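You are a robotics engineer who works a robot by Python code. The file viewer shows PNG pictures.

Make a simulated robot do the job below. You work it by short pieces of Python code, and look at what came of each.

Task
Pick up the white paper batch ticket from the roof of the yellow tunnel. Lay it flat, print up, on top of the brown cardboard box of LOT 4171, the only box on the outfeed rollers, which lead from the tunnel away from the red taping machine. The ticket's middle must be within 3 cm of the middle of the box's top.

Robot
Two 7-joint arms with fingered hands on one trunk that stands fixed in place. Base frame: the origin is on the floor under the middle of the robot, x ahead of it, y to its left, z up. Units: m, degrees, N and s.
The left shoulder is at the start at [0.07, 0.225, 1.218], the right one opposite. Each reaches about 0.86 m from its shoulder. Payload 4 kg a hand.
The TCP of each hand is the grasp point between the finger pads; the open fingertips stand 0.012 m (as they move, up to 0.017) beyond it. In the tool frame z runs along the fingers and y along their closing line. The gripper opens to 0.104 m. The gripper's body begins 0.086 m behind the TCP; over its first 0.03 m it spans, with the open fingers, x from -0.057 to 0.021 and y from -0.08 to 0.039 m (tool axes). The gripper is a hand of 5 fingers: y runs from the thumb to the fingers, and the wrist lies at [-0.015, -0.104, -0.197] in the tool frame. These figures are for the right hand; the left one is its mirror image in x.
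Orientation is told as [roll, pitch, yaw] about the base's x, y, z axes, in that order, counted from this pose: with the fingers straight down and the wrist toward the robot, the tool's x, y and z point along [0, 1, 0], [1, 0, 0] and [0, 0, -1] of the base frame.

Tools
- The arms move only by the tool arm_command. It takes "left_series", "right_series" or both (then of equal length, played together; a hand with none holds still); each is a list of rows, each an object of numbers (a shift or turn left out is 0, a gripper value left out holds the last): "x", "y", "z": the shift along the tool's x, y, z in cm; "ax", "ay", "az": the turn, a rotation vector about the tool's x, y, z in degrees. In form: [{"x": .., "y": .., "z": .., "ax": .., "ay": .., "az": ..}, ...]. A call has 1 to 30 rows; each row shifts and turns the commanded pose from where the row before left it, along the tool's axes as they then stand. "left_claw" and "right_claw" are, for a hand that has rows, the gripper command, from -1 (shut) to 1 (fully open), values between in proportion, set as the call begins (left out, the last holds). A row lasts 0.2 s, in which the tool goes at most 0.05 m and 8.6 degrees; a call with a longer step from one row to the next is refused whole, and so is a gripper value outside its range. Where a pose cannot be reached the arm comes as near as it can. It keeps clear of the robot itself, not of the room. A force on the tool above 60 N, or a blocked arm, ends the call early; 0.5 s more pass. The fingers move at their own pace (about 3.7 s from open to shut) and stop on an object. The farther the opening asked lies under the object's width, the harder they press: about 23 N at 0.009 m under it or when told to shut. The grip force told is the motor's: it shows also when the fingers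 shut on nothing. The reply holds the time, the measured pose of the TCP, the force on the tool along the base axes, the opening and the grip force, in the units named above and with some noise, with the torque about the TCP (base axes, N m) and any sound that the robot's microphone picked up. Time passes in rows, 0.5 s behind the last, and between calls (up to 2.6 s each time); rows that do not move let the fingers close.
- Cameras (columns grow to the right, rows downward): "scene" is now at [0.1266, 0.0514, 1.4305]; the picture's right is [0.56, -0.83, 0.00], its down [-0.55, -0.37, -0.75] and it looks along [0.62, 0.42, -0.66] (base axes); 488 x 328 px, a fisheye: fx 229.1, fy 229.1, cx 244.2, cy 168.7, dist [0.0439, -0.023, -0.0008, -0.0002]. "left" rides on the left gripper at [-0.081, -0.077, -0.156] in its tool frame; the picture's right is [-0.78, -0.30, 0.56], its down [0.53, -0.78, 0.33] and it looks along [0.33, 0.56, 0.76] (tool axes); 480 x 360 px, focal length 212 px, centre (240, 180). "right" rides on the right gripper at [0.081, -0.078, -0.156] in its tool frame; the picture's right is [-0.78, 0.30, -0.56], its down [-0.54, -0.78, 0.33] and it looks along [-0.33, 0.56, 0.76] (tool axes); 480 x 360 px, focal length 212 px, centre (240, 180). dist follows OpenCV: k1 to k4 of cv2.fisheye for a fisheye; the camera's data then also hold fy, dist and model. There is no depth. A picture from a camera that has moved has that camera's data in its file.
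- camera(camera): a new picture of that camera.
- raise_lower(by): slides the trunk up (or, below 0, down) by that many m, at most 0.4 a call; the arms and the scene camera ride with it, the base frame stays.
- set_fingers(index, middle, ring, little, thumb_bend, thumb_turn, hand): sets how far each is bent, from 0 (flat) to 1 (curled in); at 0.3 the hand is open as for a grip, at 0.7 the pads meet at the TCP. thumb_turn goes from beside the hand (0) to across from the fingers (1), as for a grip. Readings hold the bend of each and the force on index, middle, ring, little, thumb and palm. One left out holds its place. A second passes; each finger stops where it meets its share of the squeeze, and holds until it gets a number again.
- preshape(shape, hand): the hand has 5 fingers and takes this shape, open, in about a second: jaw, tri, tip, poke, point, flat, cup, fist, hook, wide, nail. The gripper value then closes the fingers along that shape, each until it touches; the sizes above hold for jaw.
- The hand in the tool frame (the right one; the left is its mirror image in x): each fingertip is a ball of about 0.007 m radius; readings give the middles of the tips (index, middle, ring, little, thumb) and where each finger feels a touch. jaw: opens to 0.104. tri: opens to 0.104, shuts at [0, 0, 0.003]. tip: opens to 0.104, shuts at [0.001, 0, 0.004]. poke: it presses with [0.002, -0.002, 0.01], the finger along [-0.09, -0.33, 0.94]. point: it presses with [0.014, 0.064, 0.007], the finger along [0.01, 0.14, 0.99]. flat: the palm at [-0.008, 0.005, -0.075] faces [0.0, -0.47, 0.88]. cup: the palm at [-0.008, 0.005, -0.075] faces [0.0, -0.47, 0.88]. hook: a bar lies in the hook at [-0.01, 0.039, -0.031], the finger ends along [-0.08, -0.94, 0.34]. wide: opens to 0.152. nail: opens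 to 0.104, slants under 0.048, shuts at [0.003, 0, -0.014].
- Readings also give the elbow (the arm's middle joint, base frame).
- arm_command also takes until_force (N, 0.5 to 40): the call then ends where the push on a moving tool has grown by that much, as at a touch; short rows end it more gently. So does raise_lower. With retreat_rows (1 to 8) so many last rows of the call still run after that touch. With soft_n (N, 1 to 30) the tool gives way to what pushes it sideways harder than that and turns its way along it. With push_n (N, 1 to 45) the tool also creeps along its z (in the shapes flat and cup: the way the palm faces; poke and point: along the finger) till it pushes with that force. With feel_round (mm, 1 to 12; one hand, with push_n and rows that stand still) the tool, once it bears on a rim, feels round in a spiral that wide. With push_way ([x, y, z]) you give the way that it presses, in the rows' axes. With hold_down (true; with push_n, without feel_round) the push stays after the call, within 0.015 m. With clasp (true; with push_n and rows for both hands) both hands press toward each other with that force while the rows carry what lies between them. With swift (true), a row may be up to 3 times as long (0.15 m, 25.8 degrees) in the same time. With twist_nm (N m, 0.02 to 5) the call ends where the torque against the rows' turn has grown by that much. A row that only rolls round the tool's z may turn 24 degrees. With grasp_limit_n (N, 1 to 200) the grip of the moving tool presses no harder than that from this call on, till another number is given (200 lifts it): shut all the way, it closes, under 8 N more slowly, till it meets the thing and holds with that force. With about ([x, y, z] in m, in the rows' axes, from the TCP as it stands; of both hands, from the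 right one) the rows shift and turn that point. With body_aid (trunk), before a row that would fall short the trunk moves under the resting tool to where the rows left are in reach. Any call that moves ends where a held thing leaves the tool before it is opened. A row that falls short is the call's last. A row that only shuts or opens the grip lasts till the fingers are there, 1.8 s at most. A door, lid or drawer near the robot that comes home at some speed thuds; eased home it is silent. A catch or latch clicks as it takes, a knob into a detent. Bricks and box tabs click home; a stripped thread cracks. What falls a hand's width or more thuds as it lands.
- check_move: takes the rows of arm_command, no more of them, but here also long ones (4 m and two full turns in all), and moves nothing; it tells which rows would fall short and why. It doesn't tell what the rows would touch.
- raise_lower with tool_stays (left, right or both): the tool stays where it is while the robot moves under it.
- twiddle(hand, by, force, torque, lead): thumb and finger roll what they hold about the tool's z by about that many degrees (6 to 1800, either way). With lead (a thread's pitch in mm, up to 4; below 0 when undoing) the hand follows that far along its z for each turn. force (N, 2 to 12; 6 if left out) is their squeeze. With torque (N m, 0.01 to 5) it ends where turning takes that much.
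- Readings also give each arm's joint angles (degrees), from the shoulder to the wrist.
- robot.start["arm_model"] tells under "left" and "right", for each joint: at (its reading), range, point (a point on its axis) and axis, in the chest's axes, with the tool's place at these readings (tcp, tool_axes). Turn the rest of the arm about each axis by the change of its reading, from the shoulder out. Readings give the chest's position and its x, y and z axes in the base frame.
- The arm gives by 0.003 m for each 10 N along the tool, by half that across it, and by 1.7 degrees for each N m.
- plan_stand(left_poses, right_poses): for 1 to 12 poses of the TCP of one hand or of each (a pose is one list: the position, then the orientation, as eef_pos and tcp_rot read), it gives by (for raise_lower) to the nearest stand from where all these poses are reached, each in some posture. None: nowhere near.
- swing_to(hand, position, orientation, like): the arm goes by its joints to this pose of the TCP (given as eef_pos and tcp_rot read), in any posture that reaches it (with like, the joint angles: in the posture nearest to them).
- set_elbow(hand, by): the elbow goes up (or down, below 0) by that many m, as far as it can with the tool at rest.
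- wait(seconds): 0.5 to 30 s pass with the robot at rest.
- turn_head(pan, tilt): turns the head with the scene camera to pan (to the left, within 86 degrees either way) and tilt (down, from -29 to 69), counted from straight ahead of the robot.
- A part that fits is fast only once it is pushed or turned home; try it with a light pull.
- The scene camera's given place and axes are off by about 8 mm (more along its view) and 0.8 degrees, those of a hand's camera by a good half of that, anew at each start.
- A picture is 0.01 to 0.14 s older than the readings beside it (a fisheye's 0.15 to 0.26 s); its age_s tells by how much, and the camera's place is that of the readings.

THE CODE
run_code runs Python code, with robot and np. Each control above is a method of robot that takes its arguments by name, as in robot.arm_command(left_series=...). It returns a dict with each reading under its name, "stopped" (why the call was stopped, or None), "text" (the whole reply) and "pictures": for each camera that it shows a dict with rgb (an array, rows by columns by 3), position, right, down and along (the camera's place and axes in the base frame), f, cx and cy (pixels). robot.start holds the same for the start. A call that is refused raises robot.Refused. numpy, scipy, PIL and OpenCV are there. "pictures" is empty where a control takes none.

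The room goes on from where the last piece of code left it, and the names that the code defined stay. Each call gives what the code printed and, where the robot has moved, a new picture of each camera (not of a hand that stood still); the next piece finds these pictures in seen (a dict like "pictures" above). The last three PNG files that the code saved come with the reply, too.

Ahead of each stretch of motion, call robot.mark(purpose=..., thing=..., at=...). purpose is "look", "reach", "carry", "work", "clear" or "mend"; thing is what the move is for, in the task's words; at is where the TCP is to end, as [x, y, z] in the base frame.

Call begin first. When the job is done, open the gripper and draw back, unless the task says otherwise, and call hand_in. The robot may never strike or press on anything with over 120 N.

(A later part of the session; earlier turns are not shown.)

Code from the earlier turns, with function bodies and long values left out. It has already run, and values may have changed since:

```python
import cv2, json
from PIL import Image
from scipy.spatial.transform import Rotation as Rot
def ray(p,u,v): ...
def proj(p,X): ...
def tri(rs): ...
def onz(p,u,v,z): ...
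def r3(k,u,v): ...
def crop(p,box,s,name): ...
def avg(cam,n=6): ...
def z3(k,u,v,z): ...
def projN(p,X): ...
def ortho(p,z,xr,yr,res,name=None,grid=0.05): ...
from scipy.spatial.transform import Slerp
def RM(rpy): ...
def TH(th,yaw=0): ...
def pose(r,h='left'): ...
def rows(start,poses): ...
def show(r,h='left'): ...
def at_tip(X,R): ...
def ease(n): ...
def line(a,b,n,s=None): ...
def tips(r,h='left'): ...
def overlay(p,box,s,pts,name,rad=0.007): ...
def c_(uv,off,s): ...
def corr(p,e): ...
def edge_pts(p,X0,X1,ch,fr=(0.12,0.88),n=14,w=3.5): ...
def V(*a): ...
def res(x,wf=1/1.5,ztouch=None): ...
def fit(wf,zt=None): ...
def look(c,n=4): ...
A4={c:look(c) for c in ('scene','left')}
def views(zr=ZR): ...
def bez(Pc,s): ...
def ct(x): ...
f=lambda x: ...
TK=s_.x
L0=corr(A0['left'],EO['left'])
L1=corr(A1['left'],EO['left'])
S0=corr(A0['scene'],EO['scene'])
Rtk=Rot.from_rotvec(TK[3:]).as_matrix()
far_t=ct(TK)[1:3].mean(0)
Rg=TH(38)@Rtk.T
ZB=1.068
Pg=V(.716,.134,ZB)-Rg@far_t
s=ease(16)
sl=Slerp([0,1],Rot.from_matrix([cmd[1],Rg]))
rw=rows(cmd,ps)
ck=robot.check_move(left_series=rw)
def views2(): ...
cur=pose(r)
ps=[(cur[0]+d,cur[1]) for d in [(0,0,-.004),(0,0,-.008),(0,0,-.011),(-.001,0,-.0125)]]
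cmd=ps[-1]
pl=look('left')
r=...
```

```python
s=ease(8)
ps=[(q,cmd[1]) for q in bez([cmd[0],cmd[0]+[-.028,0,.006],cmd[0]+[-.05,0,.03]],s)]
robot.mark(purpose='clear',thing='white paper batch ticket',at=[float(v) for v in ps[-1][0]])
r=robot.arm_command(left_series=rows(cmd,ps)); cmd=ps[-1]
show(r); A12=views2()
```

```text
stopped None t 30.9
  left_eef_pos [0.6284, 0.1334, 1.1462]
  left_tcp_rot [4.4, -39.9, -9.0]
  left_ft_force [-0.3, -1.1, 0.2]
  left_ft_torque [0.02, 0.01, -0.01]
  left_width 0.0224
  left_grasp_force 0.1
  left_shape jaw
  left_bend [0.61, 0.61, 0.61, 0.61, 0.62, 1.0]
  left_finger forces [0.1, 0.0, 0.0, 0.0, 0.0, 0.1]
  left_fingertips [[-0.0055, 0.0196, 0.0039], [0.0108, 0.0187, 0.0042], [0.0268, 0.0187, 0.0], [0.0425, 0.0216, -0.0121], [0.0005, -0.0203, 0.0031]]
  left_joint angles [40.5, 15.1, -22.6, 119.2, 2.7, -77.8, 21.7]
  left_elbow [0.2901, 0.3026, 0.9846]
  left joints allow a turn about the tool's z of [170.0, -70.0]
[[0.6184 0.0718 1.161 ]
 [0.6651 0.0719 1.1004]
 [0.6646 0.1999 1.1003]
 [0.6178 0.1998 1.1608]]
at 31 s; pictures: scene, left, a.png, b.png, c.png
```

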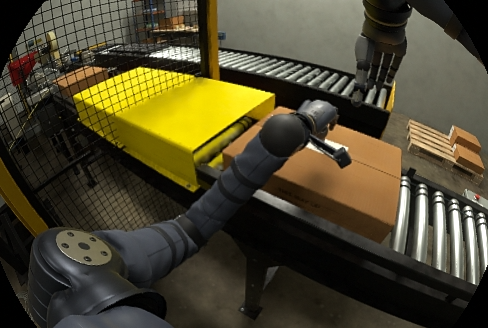

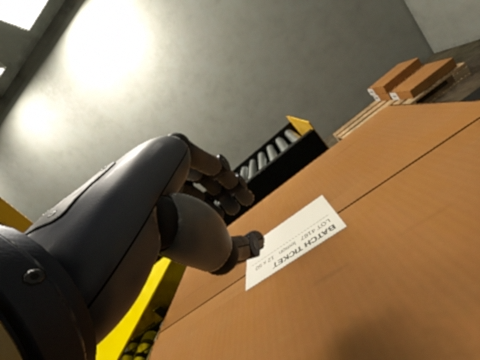

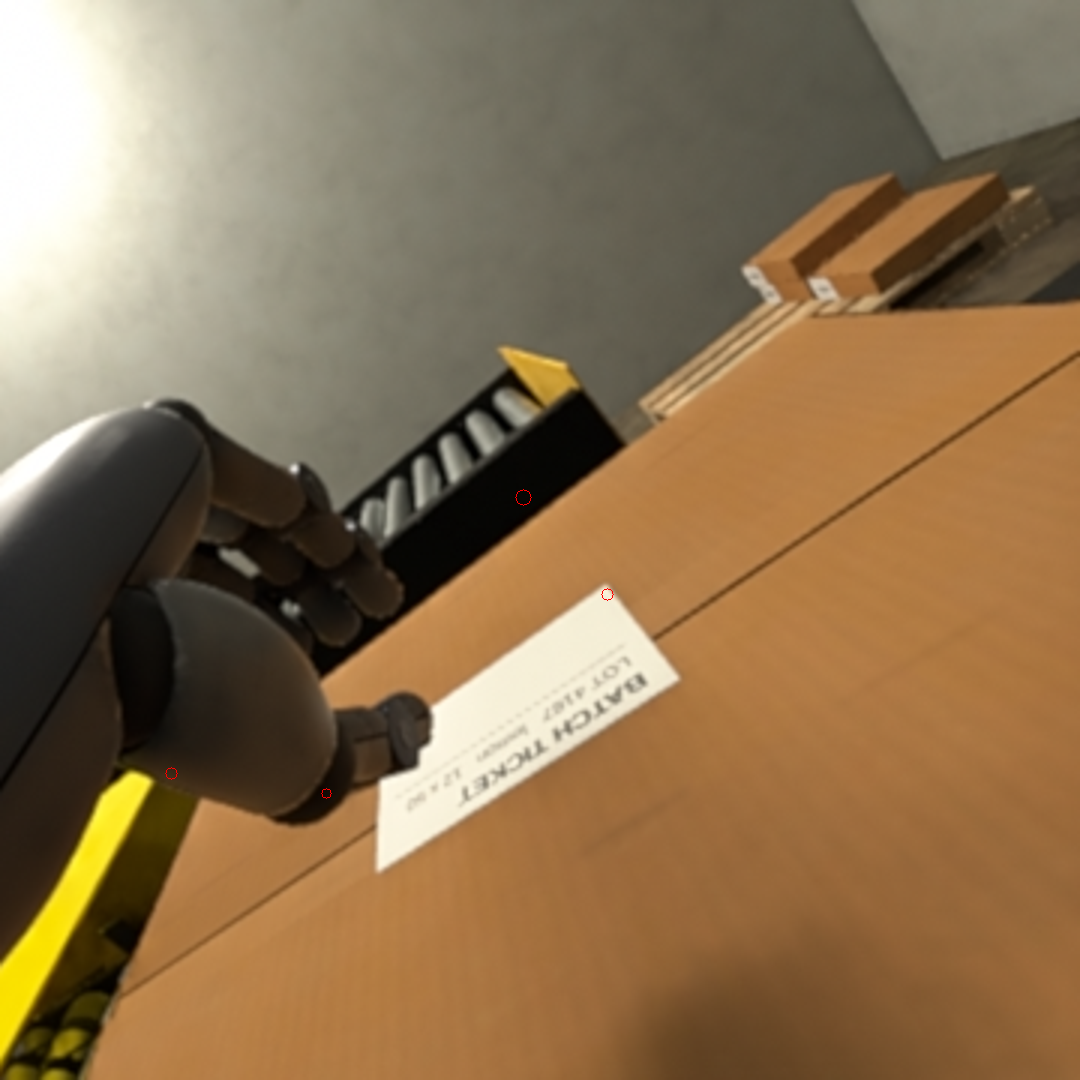

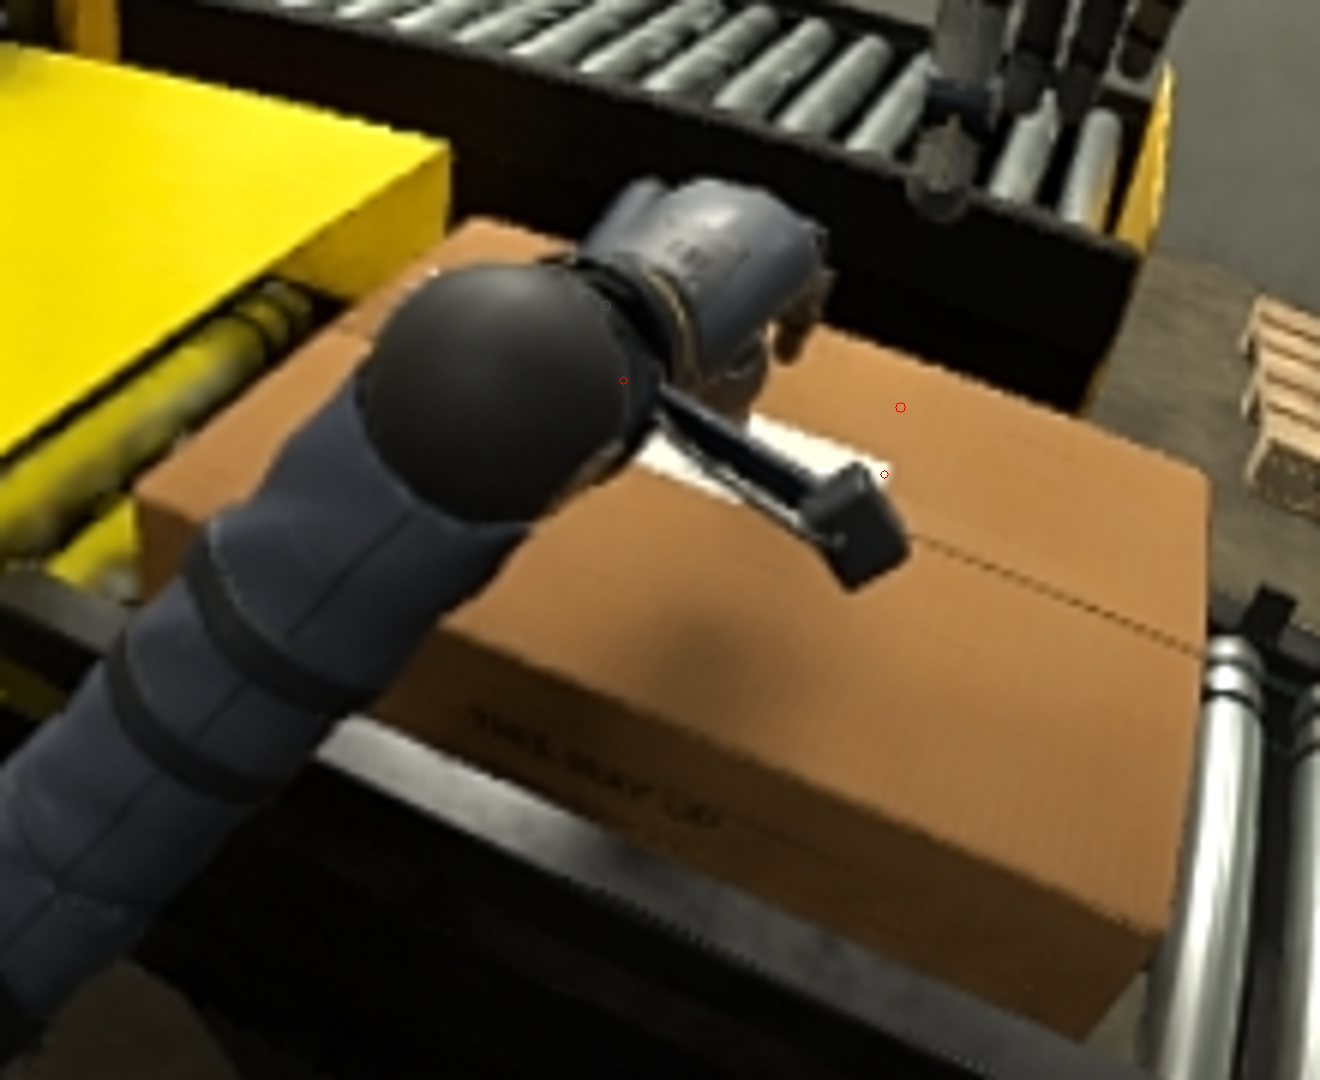

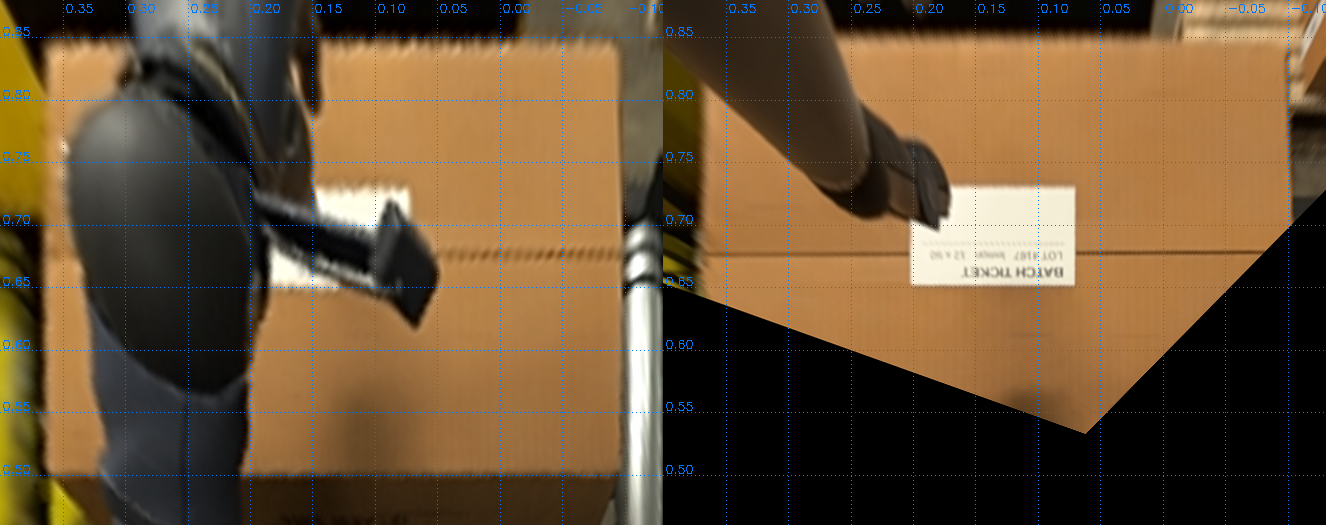

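```python
goal=(V(.52,.32,1.25),TH(42))
ps=line(cmd,goal,12); rw=rows(cmd,ps); ck=robot.check_move(left_series=rw)['text']; print(ck)
if ck.startswith('every row'):
    robot.mark(purpose='clear',thing='white paper batch ticket',at=goal[0].tolist())
    r=robot.arm_command(left_series=rw,left_claw=1); cmd=goal; show(r)
A13={c:look(c) for c in ('scene','left','right')}
Image.fromarray(np.hstack([ortho(A13[c],1.069,(0.46,0.88),(-0.13,0.4),0.0008) for c in ('scene','right')])).save('a.png')
crop(A13['scene'],(0,0,488,328),3,'b.png'); crop(A13['right'],(0,30,300,320),4,'c.png')
for c in ('scene','right'):
    im=ortho(A13[c],1.069,(0.6,0.76),(0.03,0.24),0.0005,grid=10)
    m=(im[...,2].astype(float)/np.maximum(im[...,0],1)>0.72).astype(np.uint8)
    cs=max(cv2.findContours(m,0,1)[0],key=cv2.contourArea); (u,v),(w,h),an=cv2.minAreaRect(cs)
    C=V(0.76-v*.0005,0.24-u*.0005); print(c,'ticket middle',C,'size',w*.0005,h*.0005,'off',np.linalg.norm(C-[.674,.134]))
```

```text
every row is in reach
left fingertips at the last pose, as now bent (base frame): [[0.537, 0.315, 1.261], [0.537, 0.332, 1.261], [0.535, 0.348, 1.264], [0.528, 0.363, 1.274], [0.508, 0.321, 1.235]]
stopped None t 33.6
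  left_eef_pos [0.5193, 0.3211, 1.2504]
  left_tcp_rot [0.6, -41.9, -0.8]
  left_ft_force [0.0, 0.1, -0.6]
  left_ft_torque [-0.01, 0.0, -0.01]
  left_width 0.0964
  left_grasp_force 0.1
  left_shape jaw
  left_bend [0.31, 0.3, 0.3, 0.33, 0.34, 0.97]
  left_finger forces [0.0, 0.0, 0.0, 0.0, 0.0, 0.0]
  left_fingertips [[-0.006, 0.0593, 0.0025], [0.0108, 0.0583, 0.004], [0.027, 0.0599, 0.0012], [0.0418, 0.0544, -0.0179], [0.0005, -0.0598, 0.0009]]
  left_joint angles [41.7, 35.0, 10.5, 134.2, 34.5, -95.0, 16.6]
  left_elbow [0.2622, 0.417, 1.0316]
  left joints allow a turn about the tool's z of [220.0, -40.0]
scene ticket middle [0.6886 0.137 ] size 0.12801905822753906 0.07950157165527344 off 0.014881752257881836
right ticket middle [0.688  0.1358] size 0.12819532775878906 0.07751062774658203 off 0.014099698750261205
at 36 s; pictures: scene, left, a.png, b.png, c.png
```

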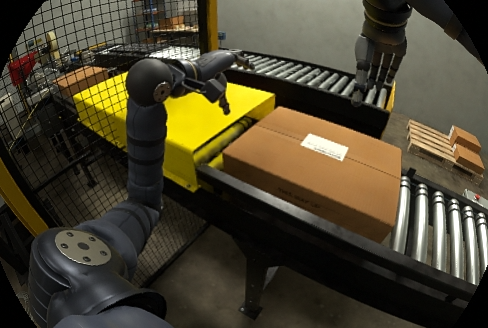

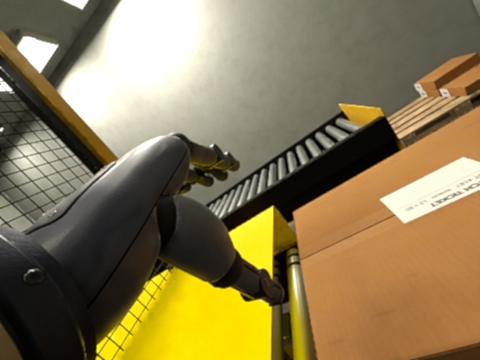

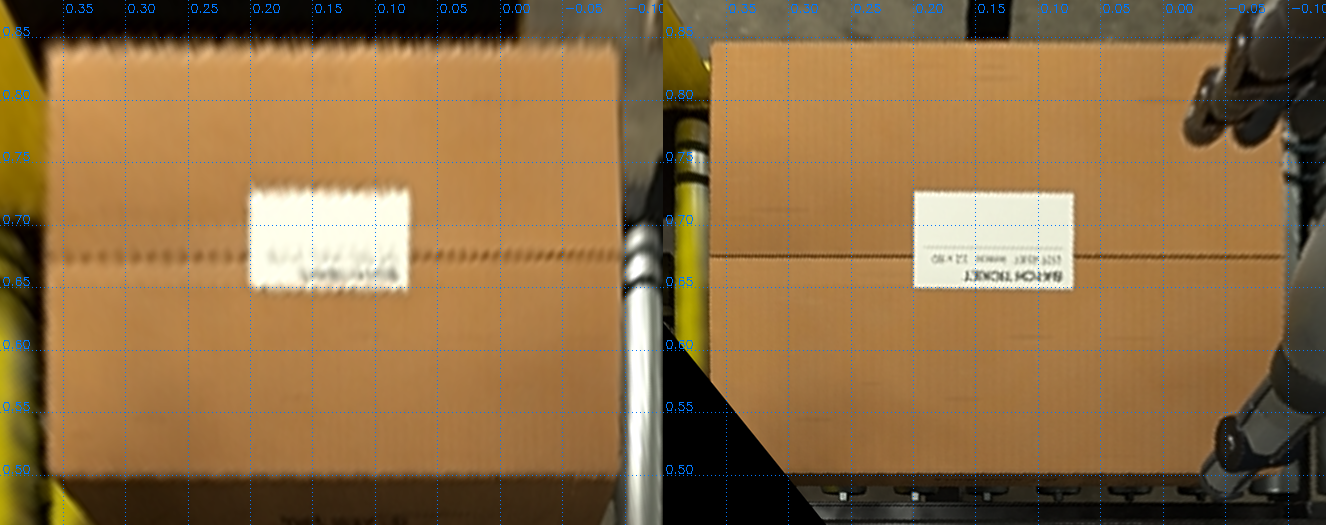

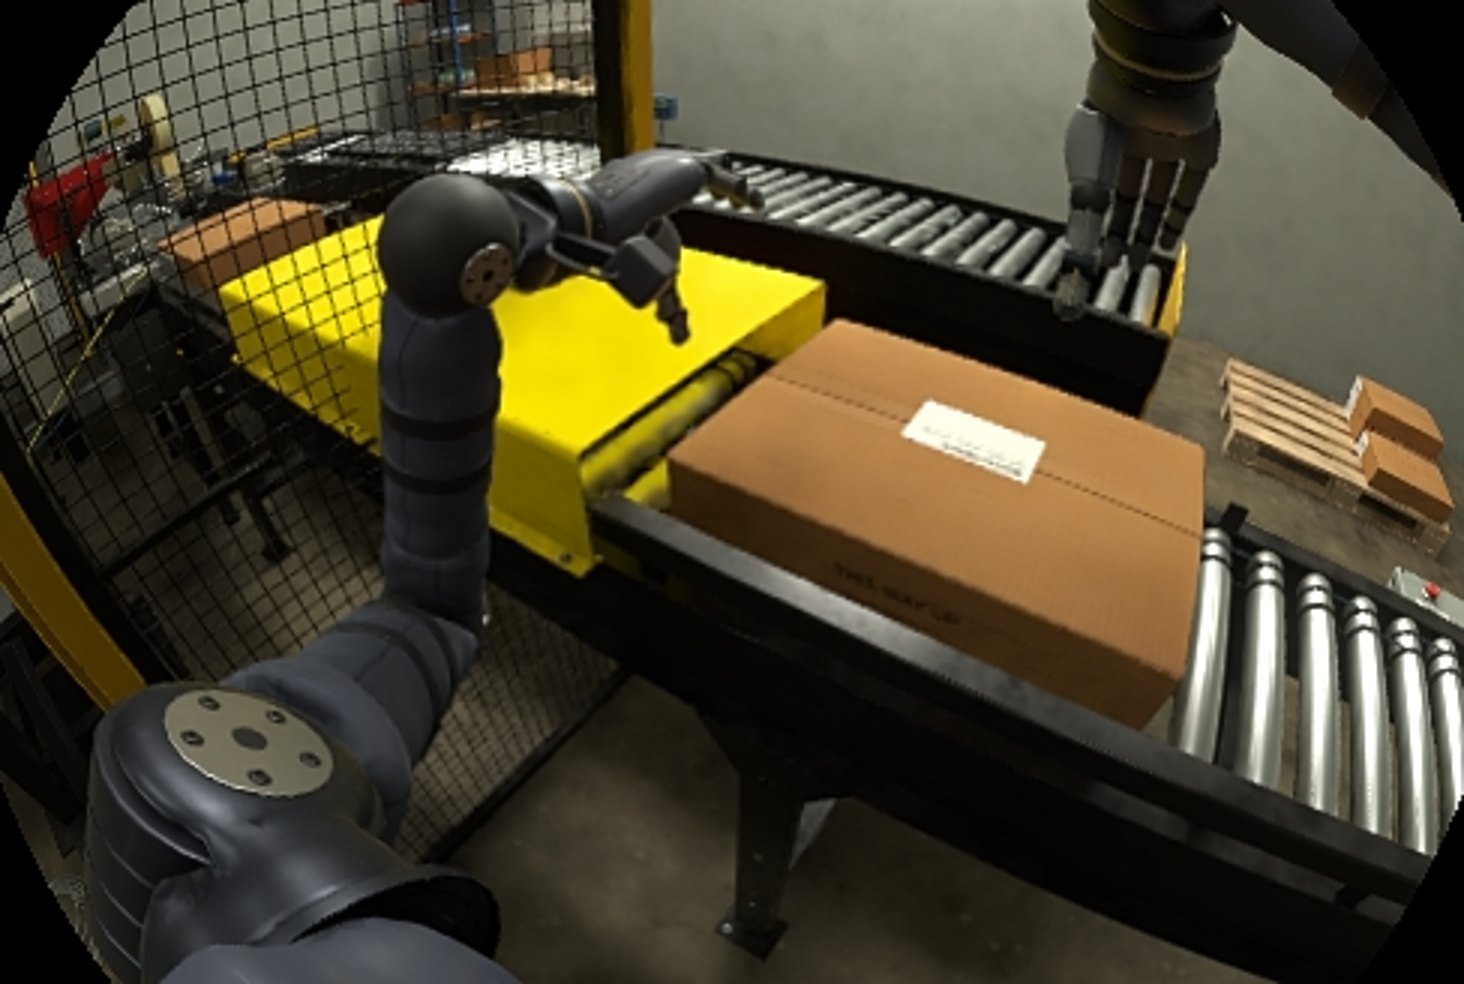

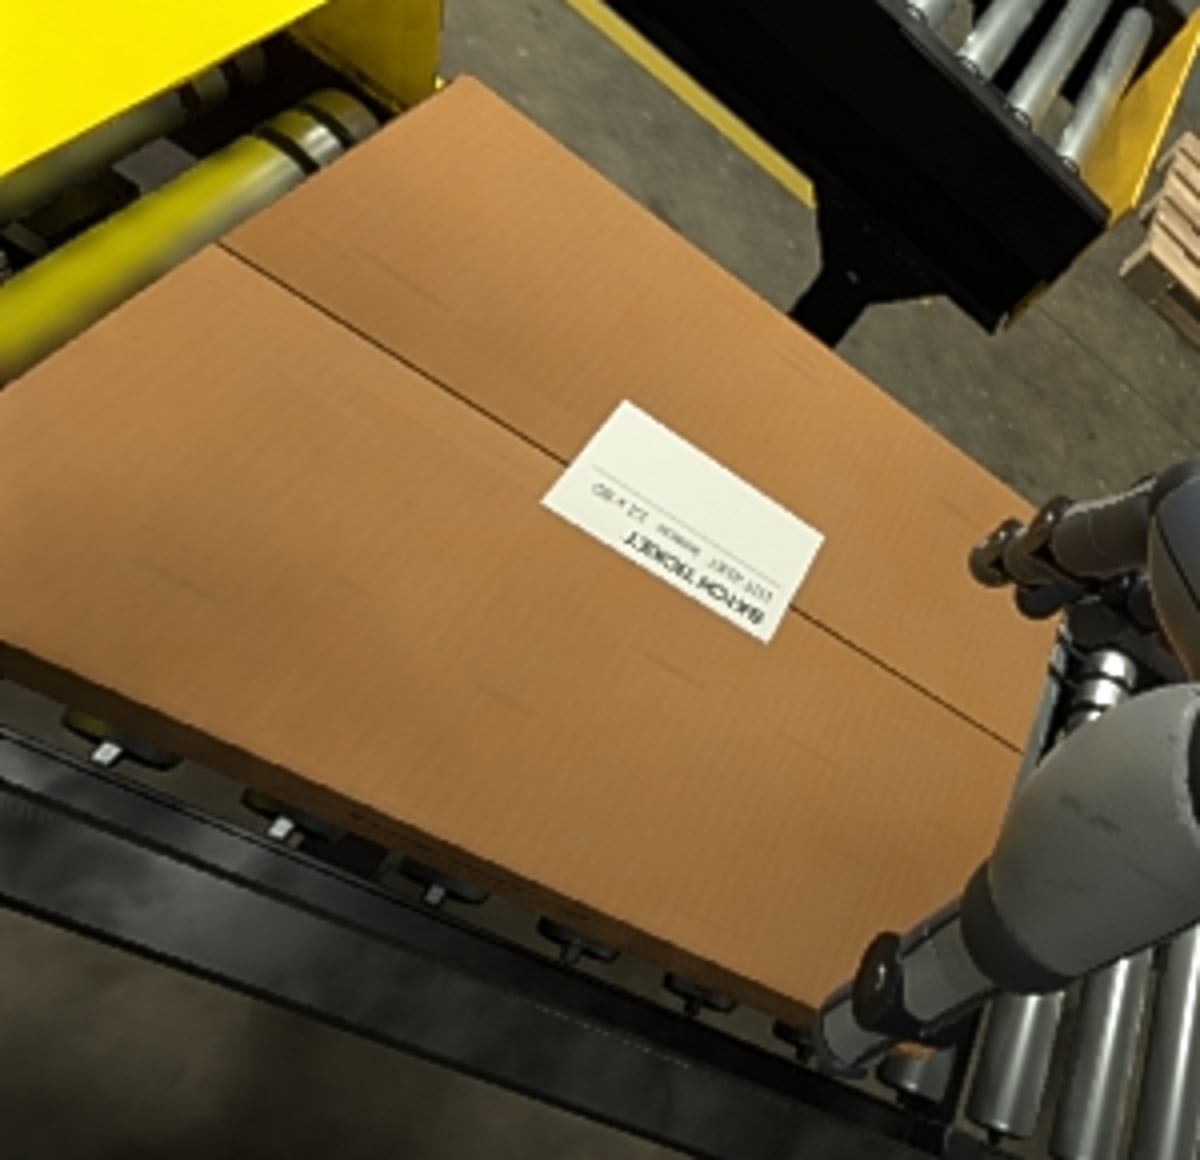

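Request:
hand_in()

```text
Handed in.
```

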